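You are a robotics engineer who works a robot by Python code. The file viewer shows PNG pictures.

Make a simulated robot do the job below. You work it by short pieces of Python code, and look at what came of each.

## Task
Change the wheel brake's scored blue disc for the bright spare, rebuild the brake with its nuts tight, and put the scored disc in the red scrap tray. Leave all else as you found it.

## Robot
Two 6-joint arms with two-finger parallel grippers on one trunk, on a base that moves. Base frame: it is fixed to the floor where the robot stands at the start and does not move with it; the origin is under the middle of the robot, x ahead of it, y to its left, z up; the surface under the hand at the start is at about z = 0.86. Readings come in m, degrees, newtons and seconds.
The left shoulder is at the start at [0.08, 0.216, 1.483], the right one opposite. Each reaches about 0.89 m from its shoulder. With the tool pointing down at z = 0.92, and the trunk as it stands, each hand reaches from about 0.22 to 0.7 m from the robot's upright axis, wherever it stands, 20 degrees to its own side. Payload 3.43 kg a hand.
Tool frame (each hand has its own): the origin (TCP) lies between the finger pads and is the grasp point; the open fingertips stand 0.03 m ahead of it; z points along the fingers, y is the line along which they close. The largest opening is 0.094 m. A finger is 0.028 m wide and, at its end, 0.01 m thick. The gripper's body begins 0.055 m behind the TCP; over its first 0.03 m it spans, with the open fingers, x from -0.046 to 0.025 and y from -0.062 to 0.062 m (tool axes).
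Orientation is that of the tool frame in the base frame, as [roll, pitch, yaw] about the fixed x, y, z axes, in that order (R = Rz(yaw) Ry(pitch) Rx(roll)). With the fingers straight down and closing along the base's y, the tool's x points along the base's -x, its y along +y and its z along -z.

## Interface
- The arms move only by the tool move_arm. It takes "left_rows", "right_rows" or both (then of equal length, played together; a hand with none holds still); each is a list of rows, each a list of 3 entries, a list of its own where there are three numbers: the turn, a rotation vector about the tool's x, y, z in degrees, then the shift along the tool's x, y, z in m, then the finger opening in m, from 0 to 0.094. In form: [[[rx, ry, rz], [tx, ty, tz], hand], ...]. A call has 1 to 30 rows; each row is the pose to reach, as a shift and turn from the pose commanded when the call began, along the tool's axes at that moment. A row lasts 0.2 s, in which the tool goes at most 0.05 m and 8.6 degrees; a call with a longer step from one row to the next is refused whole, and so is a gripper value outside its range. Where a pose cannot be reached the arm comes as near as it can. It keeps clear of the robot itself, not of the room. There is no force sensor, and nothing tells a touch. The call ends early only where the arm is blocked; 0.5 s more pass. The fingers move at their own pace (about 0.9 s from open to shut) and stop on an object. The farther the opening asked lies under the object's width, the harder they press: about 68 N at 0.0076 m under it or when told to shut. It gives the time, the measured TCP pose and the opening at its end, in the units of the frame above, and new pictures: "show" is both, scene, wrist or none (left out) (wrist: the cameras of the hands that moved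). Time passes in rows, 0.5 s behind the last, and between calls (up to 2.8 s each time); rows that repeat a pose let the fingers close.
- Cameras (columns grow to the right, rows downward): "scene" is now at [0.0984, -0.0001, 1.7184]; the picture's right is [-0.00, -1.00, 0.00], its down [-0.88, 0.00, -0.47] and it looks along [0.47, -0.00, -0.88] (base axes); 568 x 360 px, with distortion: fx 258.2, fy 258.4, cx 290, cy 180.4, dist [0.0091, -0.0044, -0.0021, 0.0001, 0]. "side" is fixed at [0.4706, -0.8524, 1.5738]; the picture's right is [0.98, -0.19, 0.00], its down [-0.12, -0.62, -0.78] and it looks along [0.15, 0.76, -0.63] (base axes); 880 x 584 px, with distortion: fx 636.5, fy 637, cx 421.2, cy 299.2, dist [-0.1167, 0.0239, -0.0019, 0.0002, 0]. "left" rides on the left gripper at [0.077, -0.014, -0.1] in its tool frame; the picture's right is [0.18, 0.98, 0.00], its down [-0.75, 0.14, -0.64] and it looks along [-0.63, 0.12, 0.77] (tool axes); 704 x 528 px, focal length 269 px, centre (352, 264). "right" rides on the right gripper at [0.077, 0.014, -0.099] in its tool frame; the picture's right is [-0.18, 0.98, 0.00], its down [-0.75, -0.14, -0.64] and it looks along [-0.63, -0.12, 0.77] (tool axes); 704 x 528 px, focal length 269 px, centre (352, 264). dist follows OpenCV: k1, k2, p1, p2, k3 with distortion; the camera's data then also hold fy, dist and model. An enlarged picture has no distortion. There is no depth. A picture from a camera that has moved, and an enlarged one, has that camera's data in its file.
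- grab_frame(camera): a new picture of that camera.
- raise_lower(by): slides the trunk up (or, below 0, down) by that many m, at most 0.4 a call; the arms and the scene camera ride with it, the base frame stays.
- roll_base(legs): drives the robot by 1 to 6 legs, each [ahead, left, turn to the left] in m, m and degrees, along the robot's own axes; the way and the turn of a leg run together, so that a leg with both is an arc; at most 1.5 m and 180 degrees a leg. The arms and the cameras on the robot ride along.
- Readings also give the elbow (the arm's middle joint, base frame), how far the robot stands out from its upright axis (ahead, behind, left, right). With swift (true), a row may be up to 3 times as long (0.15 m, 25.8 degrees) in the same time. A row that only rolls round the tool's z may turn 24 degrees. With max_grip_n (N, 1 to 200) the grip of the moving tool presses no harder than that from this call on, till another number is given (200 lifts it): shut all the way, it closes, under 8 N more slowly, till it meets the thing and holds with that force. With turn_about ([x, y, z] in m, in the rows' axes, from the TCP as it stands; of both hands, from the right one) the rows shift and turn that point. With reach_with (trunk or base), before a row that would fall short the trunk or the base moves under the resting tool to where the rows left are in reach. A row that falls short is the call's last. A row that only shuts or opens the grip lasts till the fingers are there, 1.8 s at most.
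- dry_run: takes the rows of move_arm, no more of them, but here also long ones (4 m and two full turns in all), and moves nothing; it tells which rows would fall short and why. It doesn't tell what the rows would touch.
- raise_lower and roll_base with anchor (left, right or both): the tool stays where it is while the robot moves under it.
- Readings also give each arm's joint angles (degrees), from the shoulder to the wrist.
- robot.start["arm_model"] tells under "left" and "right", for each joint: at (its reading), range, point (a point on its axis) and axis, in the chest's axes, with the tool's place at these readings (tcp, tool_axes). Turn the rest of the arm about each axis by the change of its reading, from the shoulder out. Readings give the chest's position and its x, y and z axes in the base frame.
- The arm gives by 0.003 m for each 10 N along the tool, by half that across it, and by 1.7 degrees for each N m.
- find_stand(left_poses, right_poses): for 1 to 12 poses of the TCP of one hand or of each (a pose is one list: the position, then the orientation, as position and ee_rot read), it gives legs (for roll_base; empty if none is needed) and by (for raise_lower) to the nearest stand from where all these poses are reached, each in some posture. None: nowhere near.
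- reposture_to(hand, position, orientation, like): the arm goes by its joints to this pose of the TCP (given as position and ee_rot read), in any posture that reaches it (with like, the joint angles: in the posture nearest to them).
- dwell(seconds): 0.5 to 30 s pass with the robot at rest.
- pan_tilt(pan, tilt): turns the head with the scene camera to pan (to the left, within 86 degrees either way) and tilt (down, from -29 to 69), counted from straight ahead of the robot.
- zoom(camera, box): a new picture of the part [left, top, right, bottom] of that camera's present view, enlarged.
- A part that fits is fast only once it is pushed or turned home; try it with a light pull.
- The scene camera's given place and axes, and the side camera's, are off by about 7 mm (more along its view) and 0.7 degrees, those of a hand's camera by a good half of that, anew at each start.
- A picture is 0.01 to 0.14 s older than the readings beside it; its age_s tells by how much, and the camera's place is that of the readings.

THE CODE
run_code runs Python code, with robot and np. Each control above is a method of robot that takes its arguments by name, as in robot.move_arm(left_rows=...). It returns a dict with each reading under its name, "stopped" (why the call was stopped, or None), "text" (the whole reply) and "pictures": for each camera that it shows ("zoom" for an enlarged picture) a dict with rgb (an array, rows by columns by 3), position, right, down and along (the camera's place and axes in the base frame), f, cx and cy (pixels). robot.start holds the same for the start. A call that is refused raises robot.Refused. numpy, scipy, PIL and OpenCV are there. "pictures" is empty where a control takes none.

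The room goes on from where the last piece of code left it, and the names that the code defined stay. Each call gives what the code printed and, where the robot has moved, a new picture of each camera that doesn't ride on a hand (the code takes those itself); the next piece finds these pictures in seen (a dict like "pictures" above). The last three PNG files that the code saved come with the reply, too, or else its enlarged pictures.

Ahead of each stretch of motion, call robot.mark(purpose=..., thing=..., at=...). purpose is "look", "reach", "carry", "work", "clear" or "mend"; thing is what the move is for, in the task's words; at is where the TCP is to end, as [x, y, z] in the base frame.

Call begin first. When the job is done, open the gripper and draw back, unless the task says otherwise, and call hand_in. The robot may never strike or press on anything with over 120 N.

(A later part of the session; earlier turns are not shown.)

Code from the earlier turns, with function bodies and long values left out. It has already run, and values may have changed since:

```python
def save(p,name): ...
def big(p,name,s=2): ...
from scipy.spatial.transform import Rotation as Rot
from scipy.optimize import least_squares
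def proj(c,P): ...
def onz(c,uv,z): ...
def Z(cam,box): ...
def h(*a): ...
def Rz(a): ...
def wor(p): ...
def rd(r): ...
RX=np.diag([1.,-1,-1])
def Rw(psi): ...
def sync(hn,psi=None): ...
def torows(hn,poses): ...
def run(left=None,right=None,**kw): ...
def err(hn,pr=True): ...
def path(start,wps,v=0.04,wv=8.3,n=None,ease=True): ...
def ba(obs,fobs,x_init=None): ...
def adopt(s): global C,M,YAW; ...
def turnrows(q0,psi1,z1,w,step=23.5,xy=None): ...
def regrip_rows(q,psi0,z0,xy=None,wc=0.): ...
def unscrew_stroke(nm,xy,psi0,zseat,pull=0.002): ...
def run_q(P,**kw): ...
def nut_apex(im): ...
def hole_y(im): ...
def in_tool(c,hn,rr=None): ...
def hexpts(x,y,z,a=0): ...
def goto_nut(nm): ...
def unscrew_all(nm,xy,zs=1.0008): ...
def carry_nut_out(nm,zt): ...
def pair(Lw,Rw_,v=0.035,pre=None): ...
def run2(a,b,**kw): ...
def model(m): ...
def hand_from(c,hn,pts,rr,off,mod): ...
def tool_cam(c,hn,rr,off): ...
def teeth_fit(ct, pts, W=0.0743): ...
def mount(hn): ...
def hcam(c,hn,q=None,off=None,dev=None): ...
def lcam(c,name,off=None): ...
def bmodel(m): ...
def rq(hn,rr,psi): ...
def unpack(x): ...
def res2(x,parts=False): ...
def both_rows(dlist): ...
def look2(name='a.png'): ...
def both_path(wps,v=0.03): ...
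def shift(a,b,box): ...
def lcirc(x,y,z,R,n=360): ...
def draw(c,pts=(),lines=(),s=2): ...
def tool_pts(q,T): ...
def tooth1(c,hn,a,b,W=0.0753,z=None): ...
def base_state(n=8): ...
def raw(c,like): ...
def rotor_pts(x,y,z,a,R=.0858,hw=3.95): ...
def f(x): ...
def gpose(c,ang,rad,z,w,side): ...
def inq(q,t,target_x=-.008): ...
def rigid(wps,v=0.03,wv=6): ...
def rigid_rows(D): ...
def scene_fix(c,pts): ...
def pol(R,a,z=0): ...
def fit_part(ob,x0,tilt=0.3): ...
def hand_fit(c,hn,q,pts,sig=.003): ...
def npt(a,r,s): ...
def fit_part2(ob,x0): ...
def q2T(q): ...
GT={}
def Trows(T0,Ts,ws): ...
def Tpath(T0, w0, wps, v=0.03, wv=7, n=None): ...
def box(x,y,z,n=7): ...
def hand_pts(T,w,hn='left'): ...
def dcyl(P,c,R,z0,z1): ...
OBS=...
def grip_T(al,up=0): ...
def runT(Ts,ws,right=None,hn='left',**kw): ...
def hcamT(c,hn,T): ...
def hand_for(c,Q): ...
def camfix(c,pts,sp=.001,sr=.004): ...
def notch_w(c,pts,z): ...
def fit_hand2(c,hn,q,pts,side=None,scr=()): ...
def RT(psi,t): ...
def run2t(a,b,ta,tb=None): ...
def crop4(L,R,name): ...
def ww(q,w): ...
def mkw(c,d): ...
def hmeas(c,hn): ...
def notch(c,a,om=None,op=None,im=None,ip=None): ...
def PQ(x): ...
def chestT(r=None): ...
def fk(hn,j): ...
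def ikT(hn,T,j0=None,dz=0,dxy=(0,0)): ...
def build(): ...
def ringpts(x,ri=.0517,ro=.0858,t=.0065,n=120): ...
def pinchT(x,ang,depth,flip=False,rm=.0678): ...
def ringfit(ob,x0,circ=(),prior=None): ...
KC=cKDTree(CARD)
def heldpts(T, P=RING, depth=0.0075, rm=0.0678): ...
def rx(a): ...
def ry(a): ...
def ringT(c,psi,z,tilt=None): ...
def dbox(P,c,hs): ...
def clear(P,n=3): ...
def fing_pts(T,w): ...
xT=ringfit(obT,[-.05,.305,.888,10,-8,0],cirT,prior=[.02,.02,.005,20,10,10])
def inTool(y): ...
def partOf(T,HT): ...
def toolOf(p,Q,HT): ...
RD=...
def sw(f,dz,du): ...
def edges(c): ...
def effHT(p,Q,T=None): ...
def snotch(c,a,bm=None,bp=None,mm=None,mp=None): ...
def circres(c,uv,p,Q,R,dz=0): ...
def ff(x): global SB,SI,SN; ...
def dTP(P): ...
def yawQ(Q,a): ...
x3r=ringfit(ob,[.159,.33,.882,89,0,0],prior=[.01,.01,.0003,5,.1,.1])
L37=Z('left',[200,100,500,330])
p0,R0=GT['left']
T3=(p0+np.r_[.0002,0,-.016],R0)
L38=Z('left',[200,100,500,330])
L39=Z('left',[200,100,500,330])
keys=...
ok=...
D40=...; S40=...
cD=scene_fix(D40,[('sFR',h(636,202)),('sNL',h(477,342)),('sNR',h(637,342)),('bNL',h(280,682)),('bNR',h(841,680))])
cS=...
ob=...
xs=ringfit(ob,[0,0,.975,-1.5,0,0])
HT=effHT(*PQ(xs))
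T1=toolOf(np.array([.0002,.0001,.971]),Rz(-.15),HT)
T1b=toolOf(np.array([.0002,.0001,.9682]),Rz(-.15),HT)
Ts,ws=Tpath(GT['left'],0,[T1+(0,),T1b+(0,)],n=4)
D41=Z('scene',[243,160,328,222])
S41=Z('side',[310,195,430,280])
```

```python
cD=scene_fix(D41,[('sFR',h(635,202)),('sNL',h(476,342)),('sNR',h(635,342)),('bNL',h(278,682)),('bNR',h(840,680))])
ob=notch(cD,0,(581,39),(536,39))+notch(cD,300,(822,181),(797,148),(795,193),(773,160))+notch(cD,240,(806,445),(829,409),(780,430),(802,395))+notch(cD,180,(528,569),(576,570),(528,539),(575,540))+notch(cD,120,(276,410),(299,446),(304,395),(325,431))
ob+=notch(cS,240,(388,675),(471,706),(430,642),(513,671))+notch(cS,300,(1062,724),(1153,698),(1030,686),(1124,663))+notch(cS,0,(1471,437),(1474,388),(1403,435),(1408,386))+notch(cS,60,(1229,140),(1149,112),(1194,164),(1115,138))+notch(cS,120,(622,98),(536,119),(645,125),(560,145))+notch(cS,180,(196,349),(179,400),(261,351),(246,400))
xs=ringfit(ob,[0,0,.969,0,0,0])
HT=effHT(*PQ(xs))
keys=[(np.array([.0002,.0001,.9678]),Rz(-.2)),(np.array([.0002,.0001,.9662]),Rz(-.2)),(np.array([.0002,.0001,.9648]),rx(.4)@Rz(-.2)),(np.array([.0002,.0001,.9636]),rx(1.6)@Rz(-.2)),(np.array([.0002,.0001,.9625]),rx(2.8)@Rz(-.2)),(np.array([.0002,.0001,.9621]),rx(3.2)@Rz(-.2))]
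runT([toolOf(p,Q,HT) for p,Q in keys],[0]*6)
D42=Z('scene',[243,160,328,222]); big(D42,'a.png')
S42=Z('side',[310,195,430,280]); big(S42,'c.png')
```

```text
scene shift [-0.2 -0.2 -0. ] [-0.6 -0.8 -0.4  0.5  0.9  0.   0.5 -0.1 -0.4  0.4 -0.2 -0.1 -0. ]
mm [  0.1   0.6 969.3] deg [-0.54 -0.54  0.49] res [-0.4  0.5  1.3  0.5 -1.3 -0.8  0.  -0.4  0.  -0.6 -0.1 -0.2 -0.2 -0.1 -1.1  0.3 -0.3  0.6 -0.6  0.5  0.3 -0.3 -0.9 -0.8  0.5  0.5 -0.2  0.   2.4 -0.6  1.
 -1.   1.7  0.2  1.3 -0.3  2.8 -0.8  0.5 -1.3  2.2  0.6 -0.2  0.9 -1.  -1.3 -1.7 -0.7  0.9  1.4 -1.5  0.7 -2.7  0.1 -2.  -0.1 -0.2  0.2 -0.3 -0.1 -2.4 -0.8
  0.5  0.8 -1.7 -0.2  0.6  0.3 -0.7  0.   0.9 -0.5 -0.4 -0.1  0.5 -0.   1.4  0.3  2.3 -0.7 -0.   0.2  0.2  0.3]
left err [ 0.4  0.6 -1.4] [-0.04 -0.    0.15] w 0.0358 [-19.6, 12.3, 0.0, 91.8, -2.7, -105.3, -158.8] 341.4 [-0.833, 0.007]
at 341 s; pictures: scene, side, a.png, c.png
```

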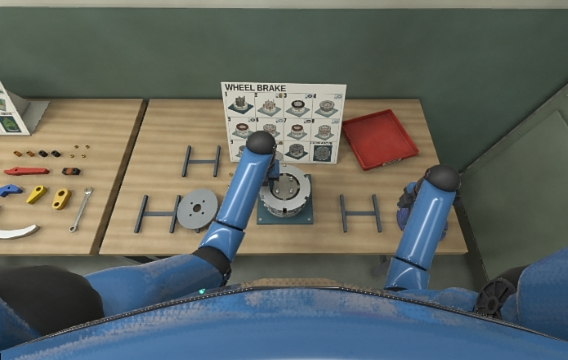

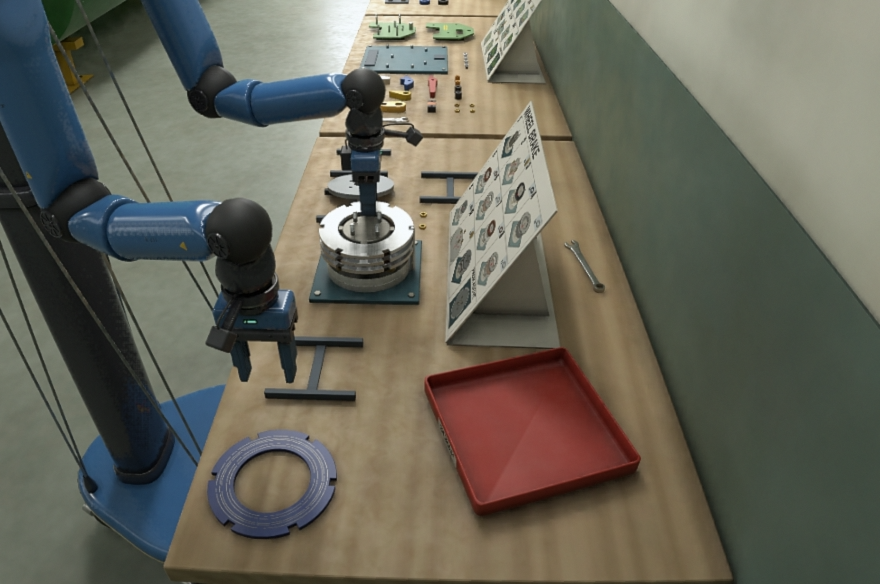

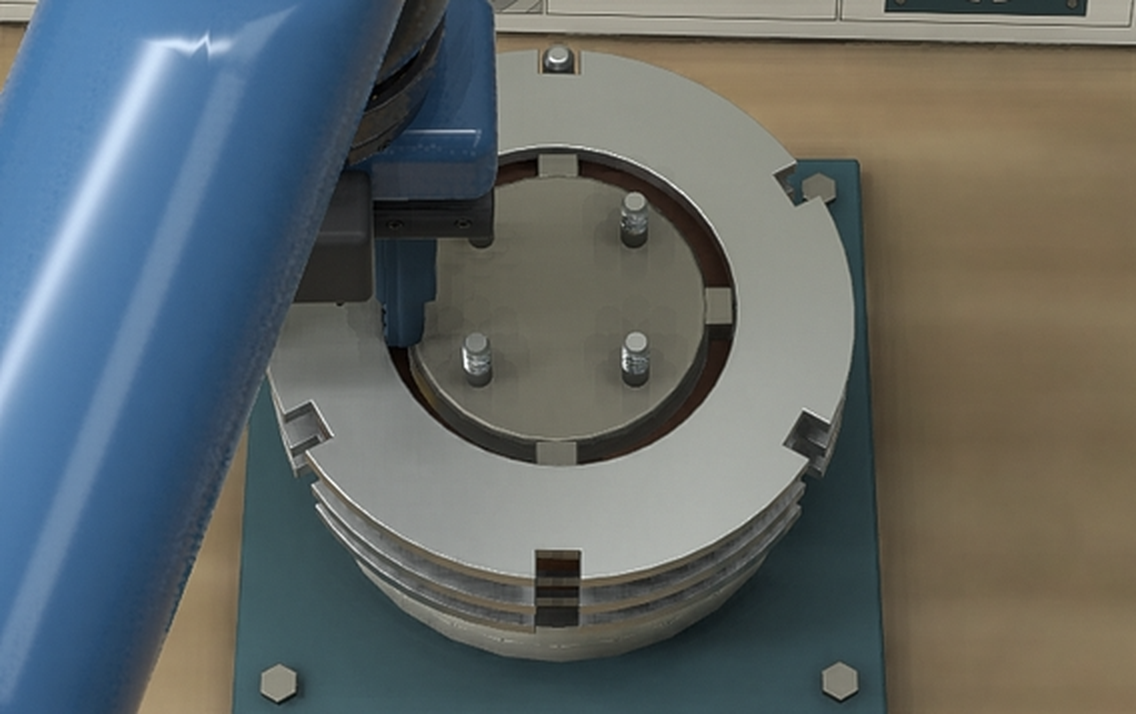

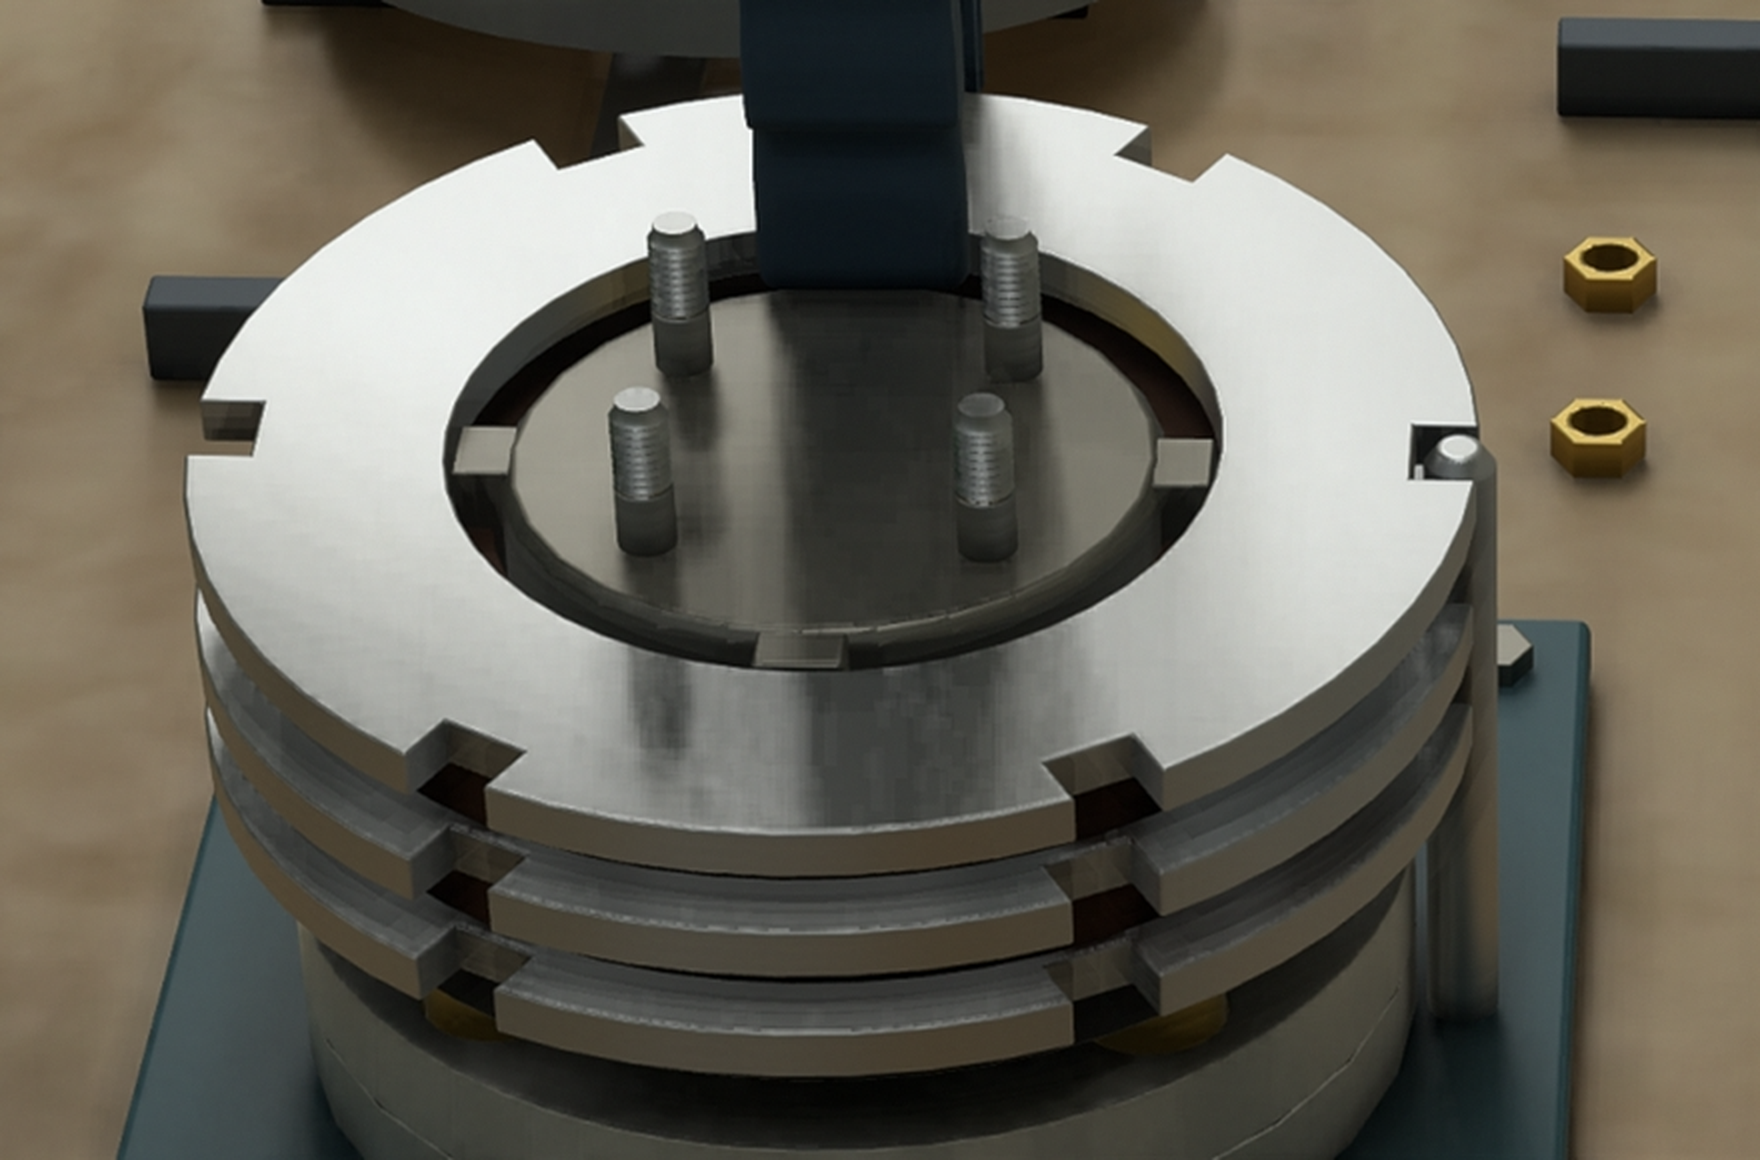

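```python
D43=Z('scene',[168,183,238,233]); big(D43,'a.png')
S43=Z('side',[305,150,415,222]); big(S43,'c.png')
```

```text
at 341 s; pictures: a.png, c.png
```

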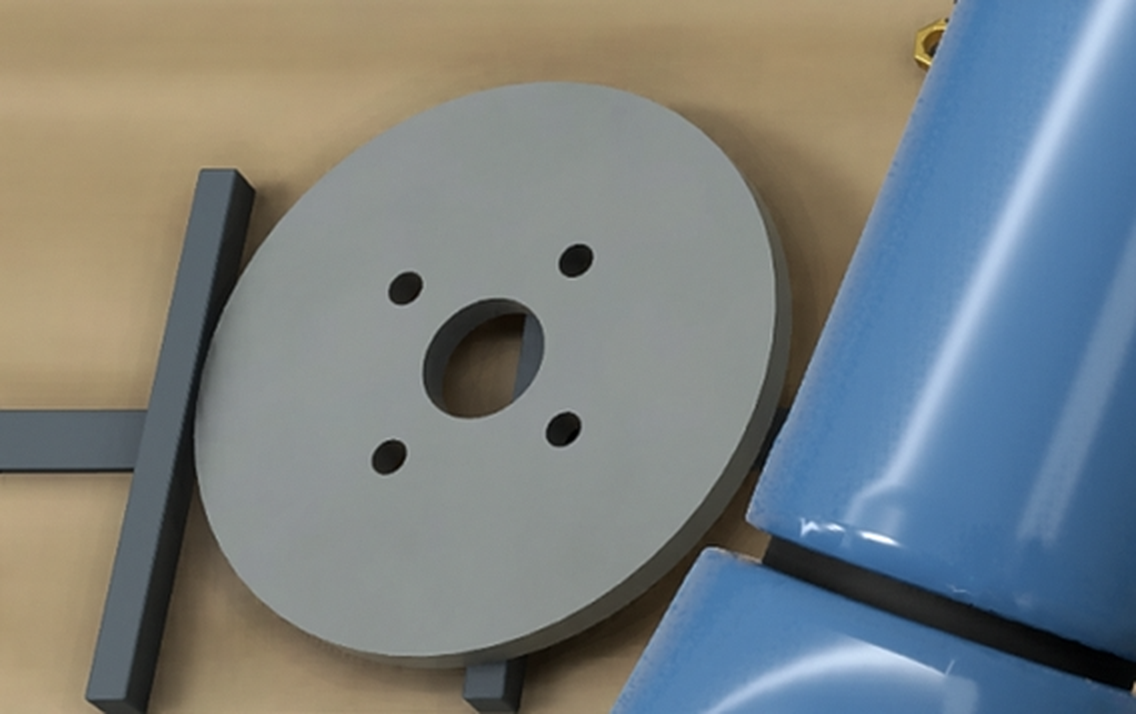

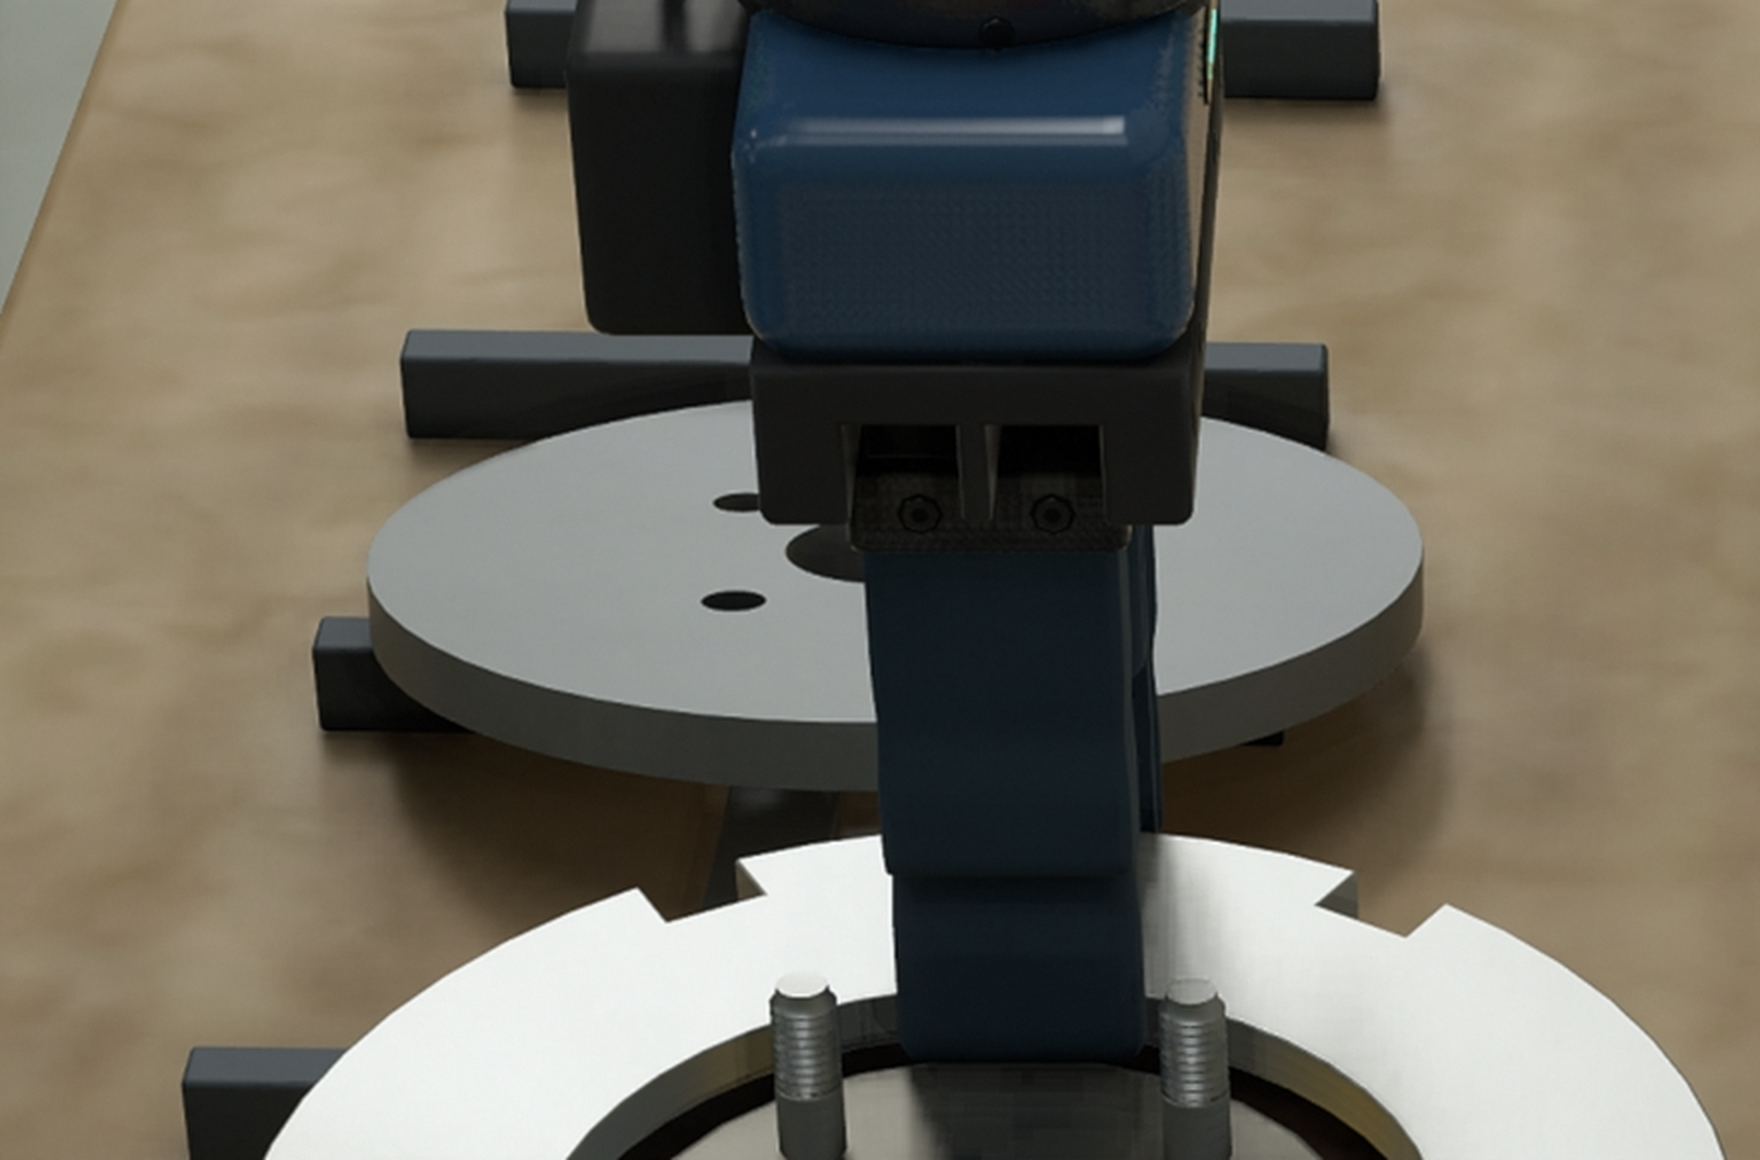

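```python
cD=lcam(D43,'scene'); cD['position']=cD['position']+np.array([-.0002,-.0002,0])
cS=camfix(lcam(S43,'side'),[('sNL',h(803,984)),('sFL',h(1192,991))],sp=.0005,sr=.0005)
HP=.02255
obT=[(cD,np.array([a*HP,b*HP,0]),h(*u)) for a,b,u in[(1,1,(405.5,288)),(1,-1,(576,260)),(-1,-1,(563.5,429)),(-1,1,(389,457))]]+[(cS,np.array([-HP,-HP,0]),h(733.5,600.5))]
rim=[(cD,h(*u)) for u in[(560,82),(400,128),(270,237),(195,430),(240,580),(420,656),(600,597),(740,440),(777,300),(720,145)]]+[(cS,h(*u)) for u in[(367,575),(1423,548),(840,721),(550,684),(560,434),(1300,662),(1320,455)]]
hole=[(cD,h(*u)) for u in[(497,298),(543.5,345),(470,418),(423,372)]]+[(cS,h(786,552))]
def ff(x):
    p,Q=PQ(x); return np.r_[np.concatenate([proj(c,p+Q@q)[0]-uv for c,q,uv in obT]),[circres(c,uv,p,Q,x[6]) for c,uv in rim],[circres(c,uv,p,Q,x[7]) for c,uv in hole]]
s=least_squares(ff,np.r_[xT,.0755,.016],x_scale=[.001]*3+[.1]*3+[.001]*2,loss='soft_l1'); print(s.x.round(4),s.fun.round(1)); xT=s.x[:6]; RT_,RH=s.x[6:]
pT,QT=PQ(xT)
for z in(.0105,.011,.0115,.012): print(z,circres(cS,h(840,791),pT,QT,RT_,-z))
```

```text
cam shift [-0.1  0.   0.1] [0. 0. 0.] [-0. -0.  0. -0.]
[ -0.0455   0.3101   0.8828   5.0087 -10.596    0.591    0.0761   0.0159] [ 0.8  0.6  0.   0.6 -0.3 -0.   0.4 -0.1  0.5 -0.5 -0.  -1.4 -0.1  0.4  0.6 -0.1  0.4  0.2  0.8  0.8 -0.4 -0.8 -0.3 -0.5 -0.8  0.5  0.6  0.3 -0.5 -0.2  0.2
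  0.1]
0.0105 -1.7673931894319108
0.011 -3.496284443607541
0.0115 -5.224590208021658
0.012 -6.952310779963971
at 341 s; pictures: none, as the robot has not moved
```

```python
ct=hcam(L37,'left')
print('tip corners',onz(ct,np.array([h(968,513),h(905,710),h(511,436)]),.03).round(4))
TPp=pinchT(xT,180,.0085,flip=True,rm=.04375); nT=QT[:,2]; print(np.degrees(np.arctan2(TPp[1][1,0],TPp[1][0,0])),ikT('left',TPp))
p0,R0=GT['left']
OBS['R3']=((0,0),.0858,.951,.9577)
half=Rot.from_rotvec(.55*Rot.from_matrix(TPp[1]@R0.T).as_rotvec()).as_matrix()@R0
wps=[(p0+[0,.001,.014],R0,.044),(np.array([-.02,.16,.995]),Rz(25)@RX,.06),(np.array([-.07,.285,.96]),rx(-8)@Rz(80)@RX,.0775),(TPp[0]+nT*.028,TPp[1],.0775),(TPp[0]+nT*.0135,TPp[1],.0775)]
Ts,ws=Tpath(GT['left'],.042,wps,v=.035,wv=8.2)
print(len(Ts),[clear(fing_pts(T,w),1)[0][1] for T,w in zip(Ts,ws)])
robot.mark(purpose='mend',thing='fallen top plate: take it by its centre hole',at=wor(TPp[0]).ravel().tolist())
runT([GT['left'],GT['left']]+Ts,[.042,.042]+ws)
L44=Z('left',[200,120,520,345]); big(L44,'b.png')
S44=Z('side',[305,150,415,222]); big(S44,'c.png')
D44=Z('scene',[243,160,328,222]); big(D44,'a.png')
```

```text
tip corners [[ 0.0131  0.0265  0.03  ]
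 [-0.0161  0.0272  0.03  ]
 [ 0.0134 -0.0265  0.03  ]]
95.1494668929219 [  24.5   -0.7    0.    91.6    9.5  -95.8 -108.8]
14 [13.8, 13.7, 14.3, 35.0, 55.1, 74.1, 79.4, 72.7, 65.3, 58.8, 51.8, 44.9, 30.1, 13.4]
left err [ 0.1 -0.1 -1.6] [-0.31  0.14 -0.09] w 0.0776 [25.0, -0.6, 0.0, 93.6, 9.6, -98.1, -109.0] 345.5 [-0.833, 0.007]
at 345 s; pictures: scene, side, b.png, c.png, a.png
```

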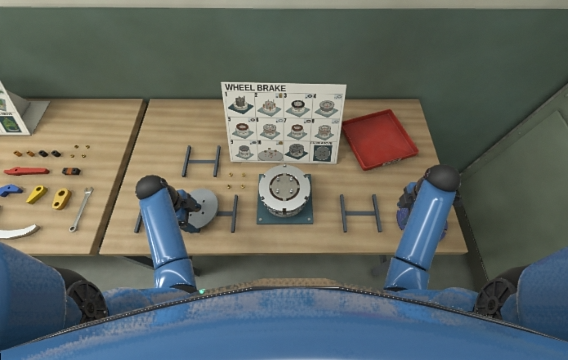

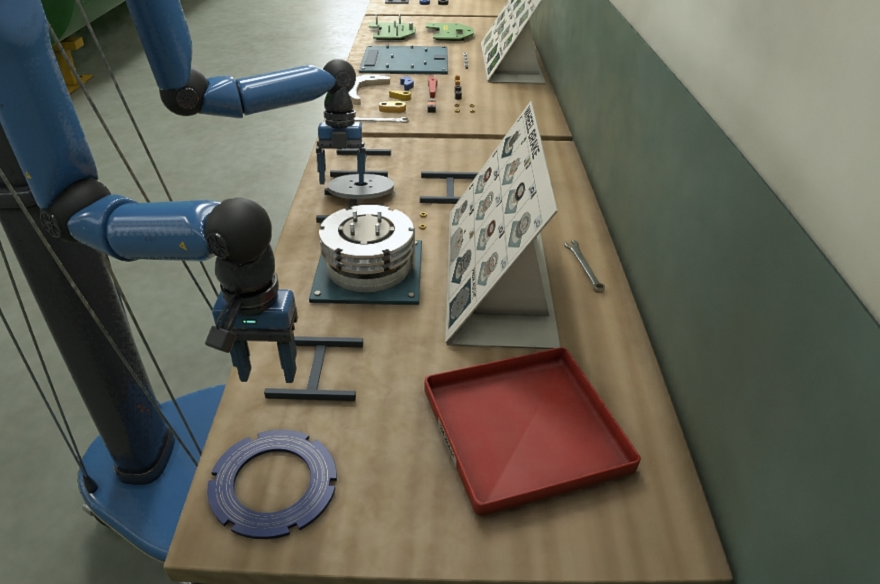

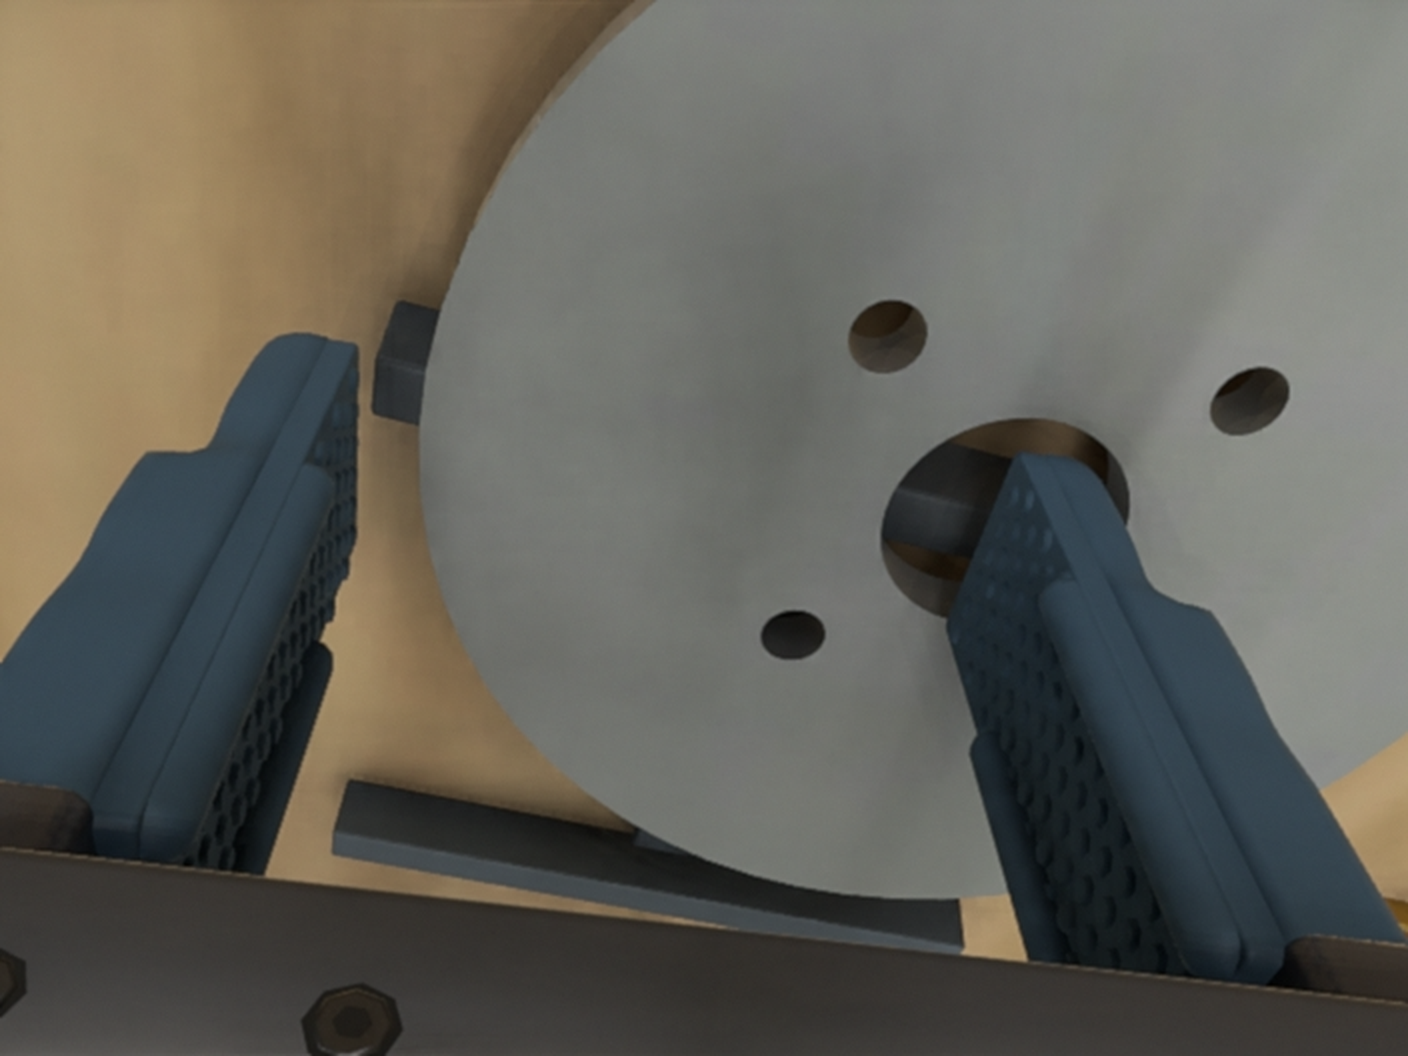

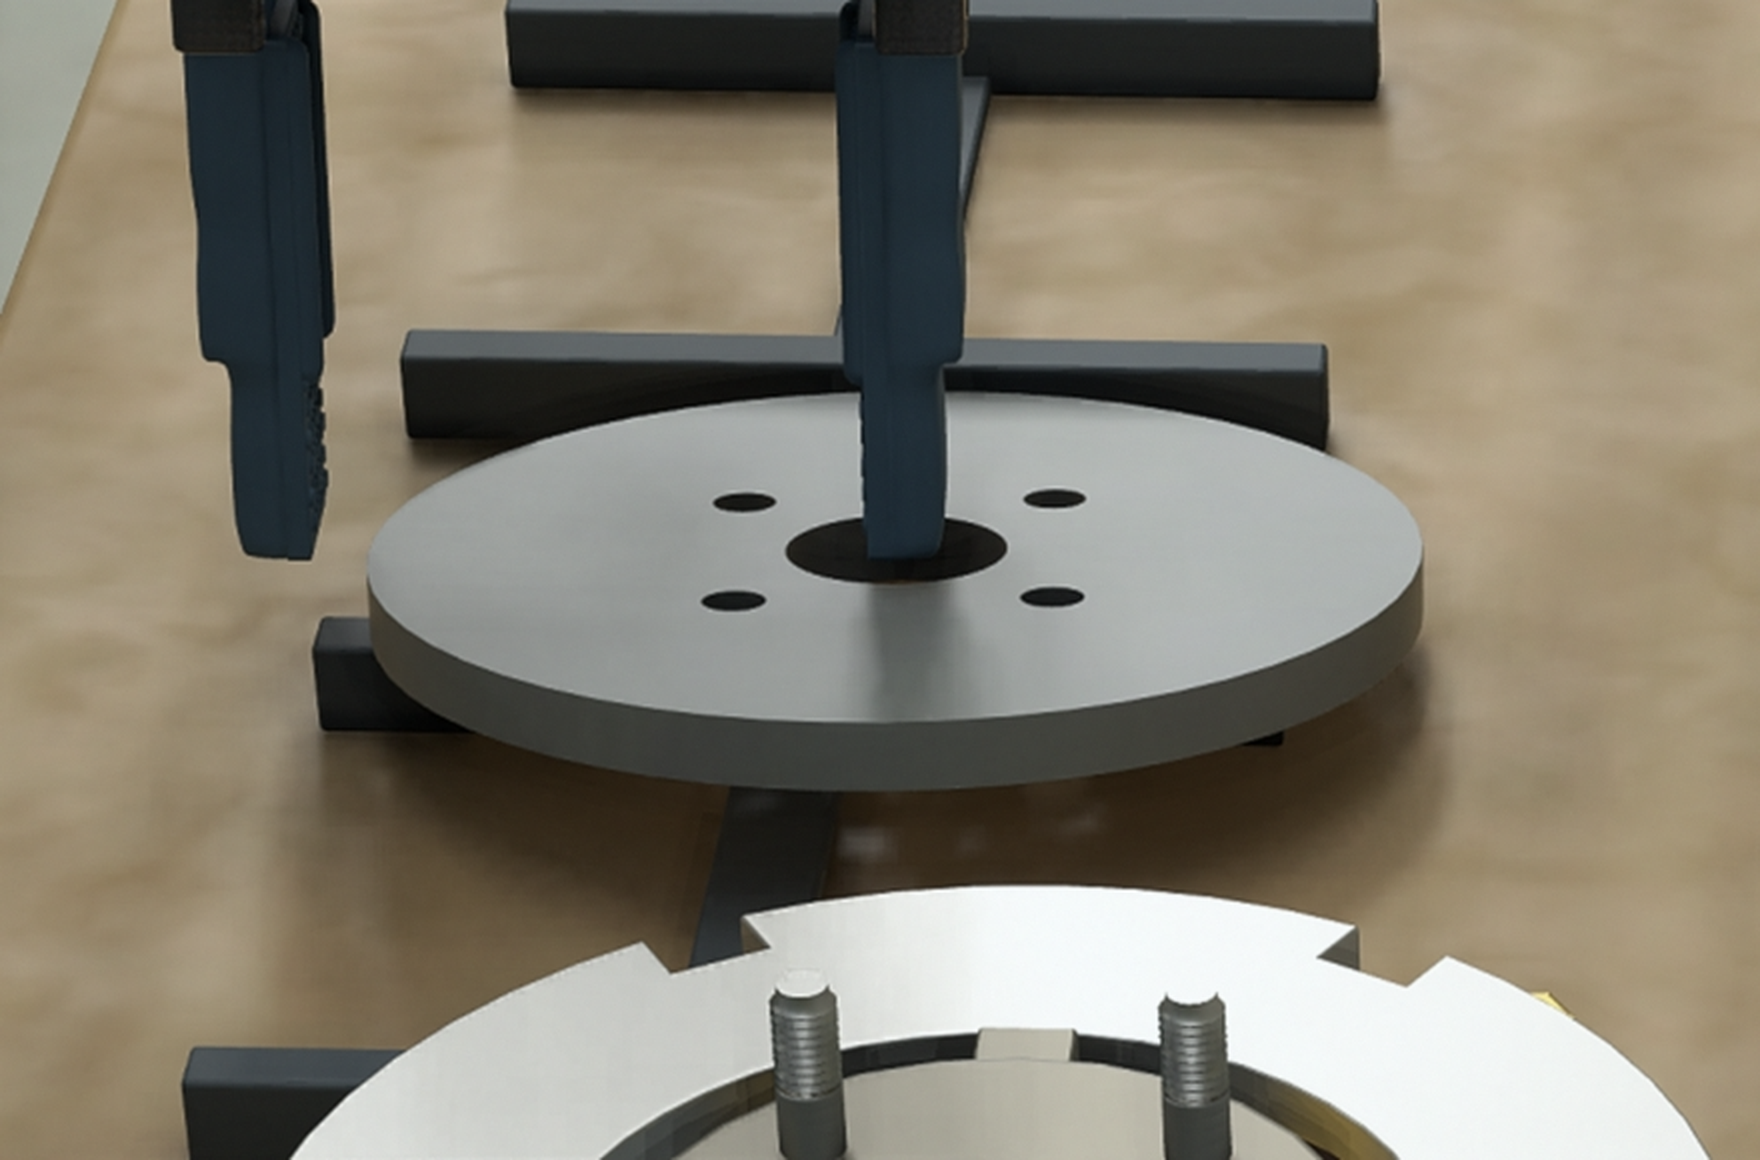

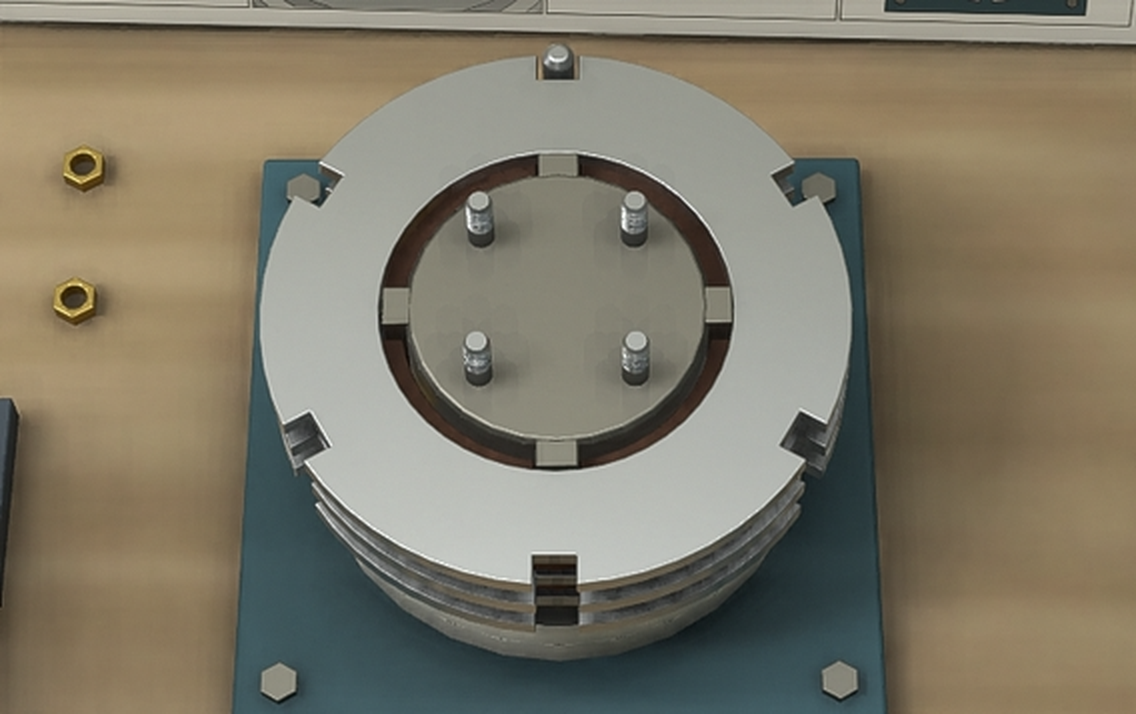

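```python
cT=hcamT(L44,'left',GT['left'])
ob=[(cT,np.array([a*HP,b*HP,0]),h(*u)) for a,b,u in[(-1,1,(888,336)),(1,1,(1250,401)),(-1,-1,(793,635))]]
circ=[(cT,h(*u),RT_,0) for u in[(420,430),(445,300),(540,128),(450,620),(560,775),(750,870),(930,899),(1380,757)]]+[(cT,h(*u),RH,0) for u in[(1030,418),(1129,495),(881,535),(925,610)]]
xTb=ringfit(ob,xT,circ,prior=[.003,.003,.003,1,.3,.3])
p,Q=PQ(xTb); print('hole centre in tool',(GT['left'][1].T@(p-GT['left'][0])*1000).round(1),'scene',(GT['left'][1].T@(pT-GT['left'][0])*1000).round(1))
ct=hcam(L44,'left'); print('tips',onz(ct,np.array([h(1021,453),h(947,628),h(358,346)]),.03).round(4))
cS=camfix(lcam(S44,'side'),[('sNL',h(803,984)),('sFL',h(1192,991))],sp=.0005,sr=.0005)
T=GT['left']; print('side: predicted tip corners',(proj(cS,T[0]+np.array([[-.014,.03875,.03],[-.014,.04875,.03],[-.014,-.03875,.03]])@T[1].T)*2).round(0),'seen (868,558),(940,556),(313,560)')
```

```text
mm [-46.1 311.5 884.8] deg [  4.84 -10.37   0.24] res [ 0.8  0.8 -1.   0.3  0.8  0.1 -0.2  0.  -1.9  0.2  0.7 -2.7 -0.6  2.5 -0.2 -0.   0.5  0.4 -0.2  0.5  0.7 -0.2  0.8 -1.2]
hole centre in tool [ 1.1 43.3 32.8] scene [-0.  43.8 35. ]
tips [[ 0.0133  0.0402  0.03  ]
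 [-0.0143  0.0401  0.03  ]
 [ 0.0131 -0.0398  0.03  ]]
cam shift [-0.1  0.   0.1] [0. 0. 0.] [-0. -0.  0. -0.]
side: predicted tip corners [[859. 547.]
 [929. 547.]
 [312. 547.]] seen (868,558),(940,556),(313,560)
at 345 s; pictures: none, as the robot has not moved
```

```python
p0,R0=GT['left']
tl=lambda x,y,z:(p0+R0@np.array([x,y,z])/1000,R0)
runT([tl(1.0,-.7,.8),tl(1.4,-1.0,2.5),tl(1.4,-1.0,6),tl(1.4,-1.0,9.5),tl(1.4,-1.0,11.2)],[.0775]*5)
L45=Z('left',[200,120,520,345]); big(L45,'b.png')
S45=Z('side',[305,150,415,222]); save(S45,'c.png'); print('plate moved?',shift(S44,S45,[170,260,300,370]),shift(S44,S45,[600,230,720,350]))
```

```text
left err [-1.   0.5 -1.1] [-0.3   0.04 -0.07] w 0.0776 [25.1, -0.8, 0.0, 91.9, 9.5, -96.2, -109.4] 347.0 [-0.833, 0.007]
plate moved? [-0.03  0.01  1.  ] [-0.01  0.    1.  ]
at 347 s; pictures: scene, side, b.png, c.png
```

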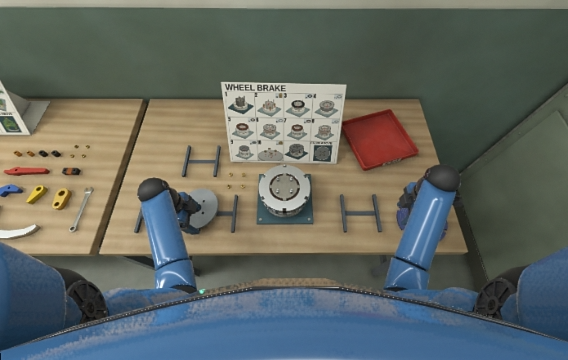

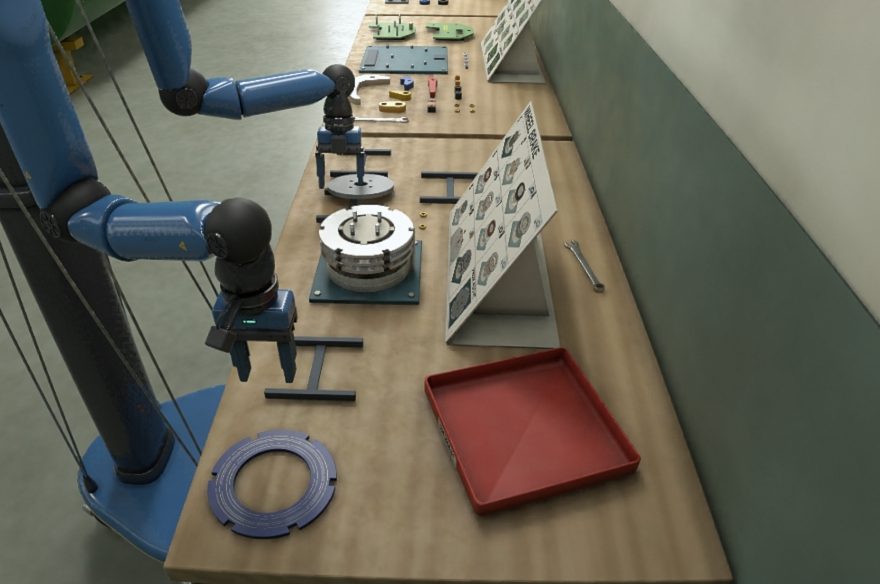

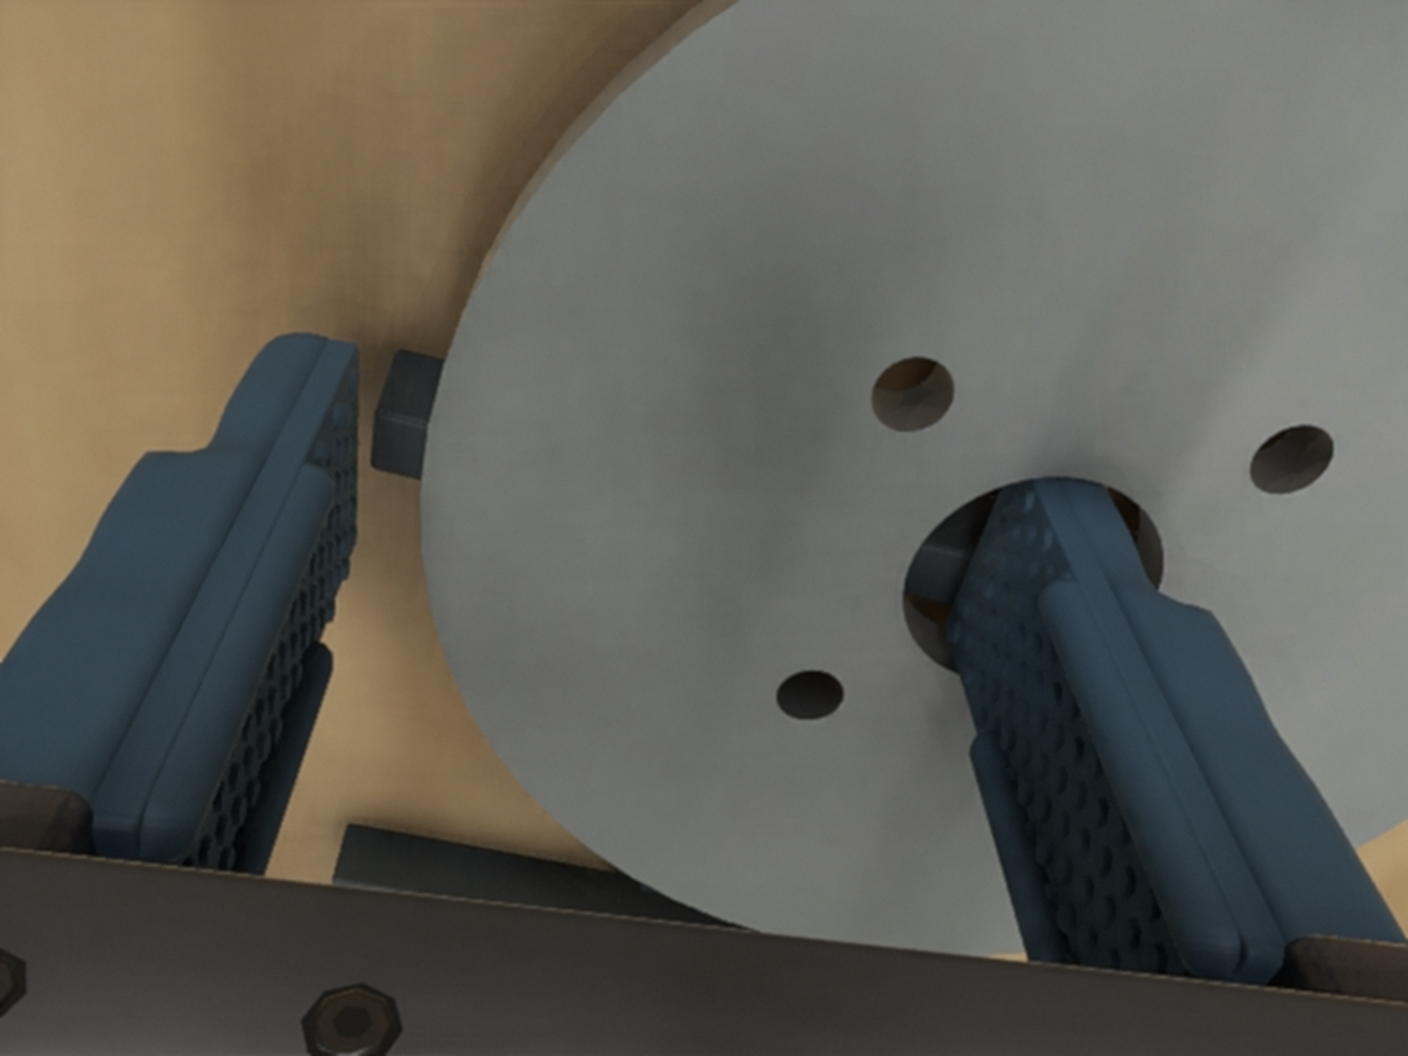

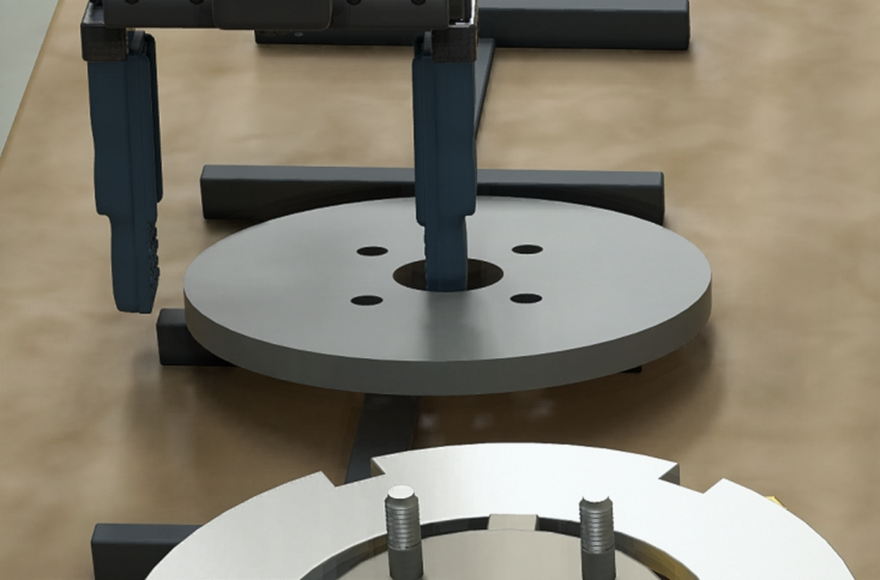

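```python
p0,R0=GT['left']
runT([tl(0,1.5,0),tl(0,2.4,0),tl(0,2.4,0)],[.073,.072,0.])
TG=GT['left']; L46=Z('left',[200,120,520,345]); big(L46,'a.png')
robot.mark(purpose='mend',thing='top plate: back onto the studs',at=wor([-.042,0,1.02]).ravel().tolist())
p0,R0=GT['left']
runT([(p0+[0,-.001,.004],R0),(p0+[0,-.003,.012],rx(1.5)@R0),(p0+[0,-.005,.022],rx(4)@R0)],[0]*3)
L47=Z('left',[200,120,520,345]); big(L47,'b.png'); print(shift(L46,L47,[415,165,480,230]),shift(L46,L47,[600,200,670,260]),shift(L46,L47,[370,320,430,375]))
```

```text
left err [-0.7  0.3 -1. ] [-0.29 -0.06  0.05] w 0.0673 [25.0, -0.5, 0.0, 91.6, 9.6, -96.2, -109.3] 352.6 [-0.833, 0.007]
left err [ 1.7 -1.  -3.3] [-0.35  0.7   0.01] w 0.0673 [22.0, -1.4, 0.0, 96.4, 6.0, -98.7, -106.0] 354.2 [-0.833, 0.007]
[0.11 0.03 0.99] [0.12 0.02 1.  ] [0.06 0.02 1.  ]
at 355 s; pictures: scene, side, a.png, b.png
```

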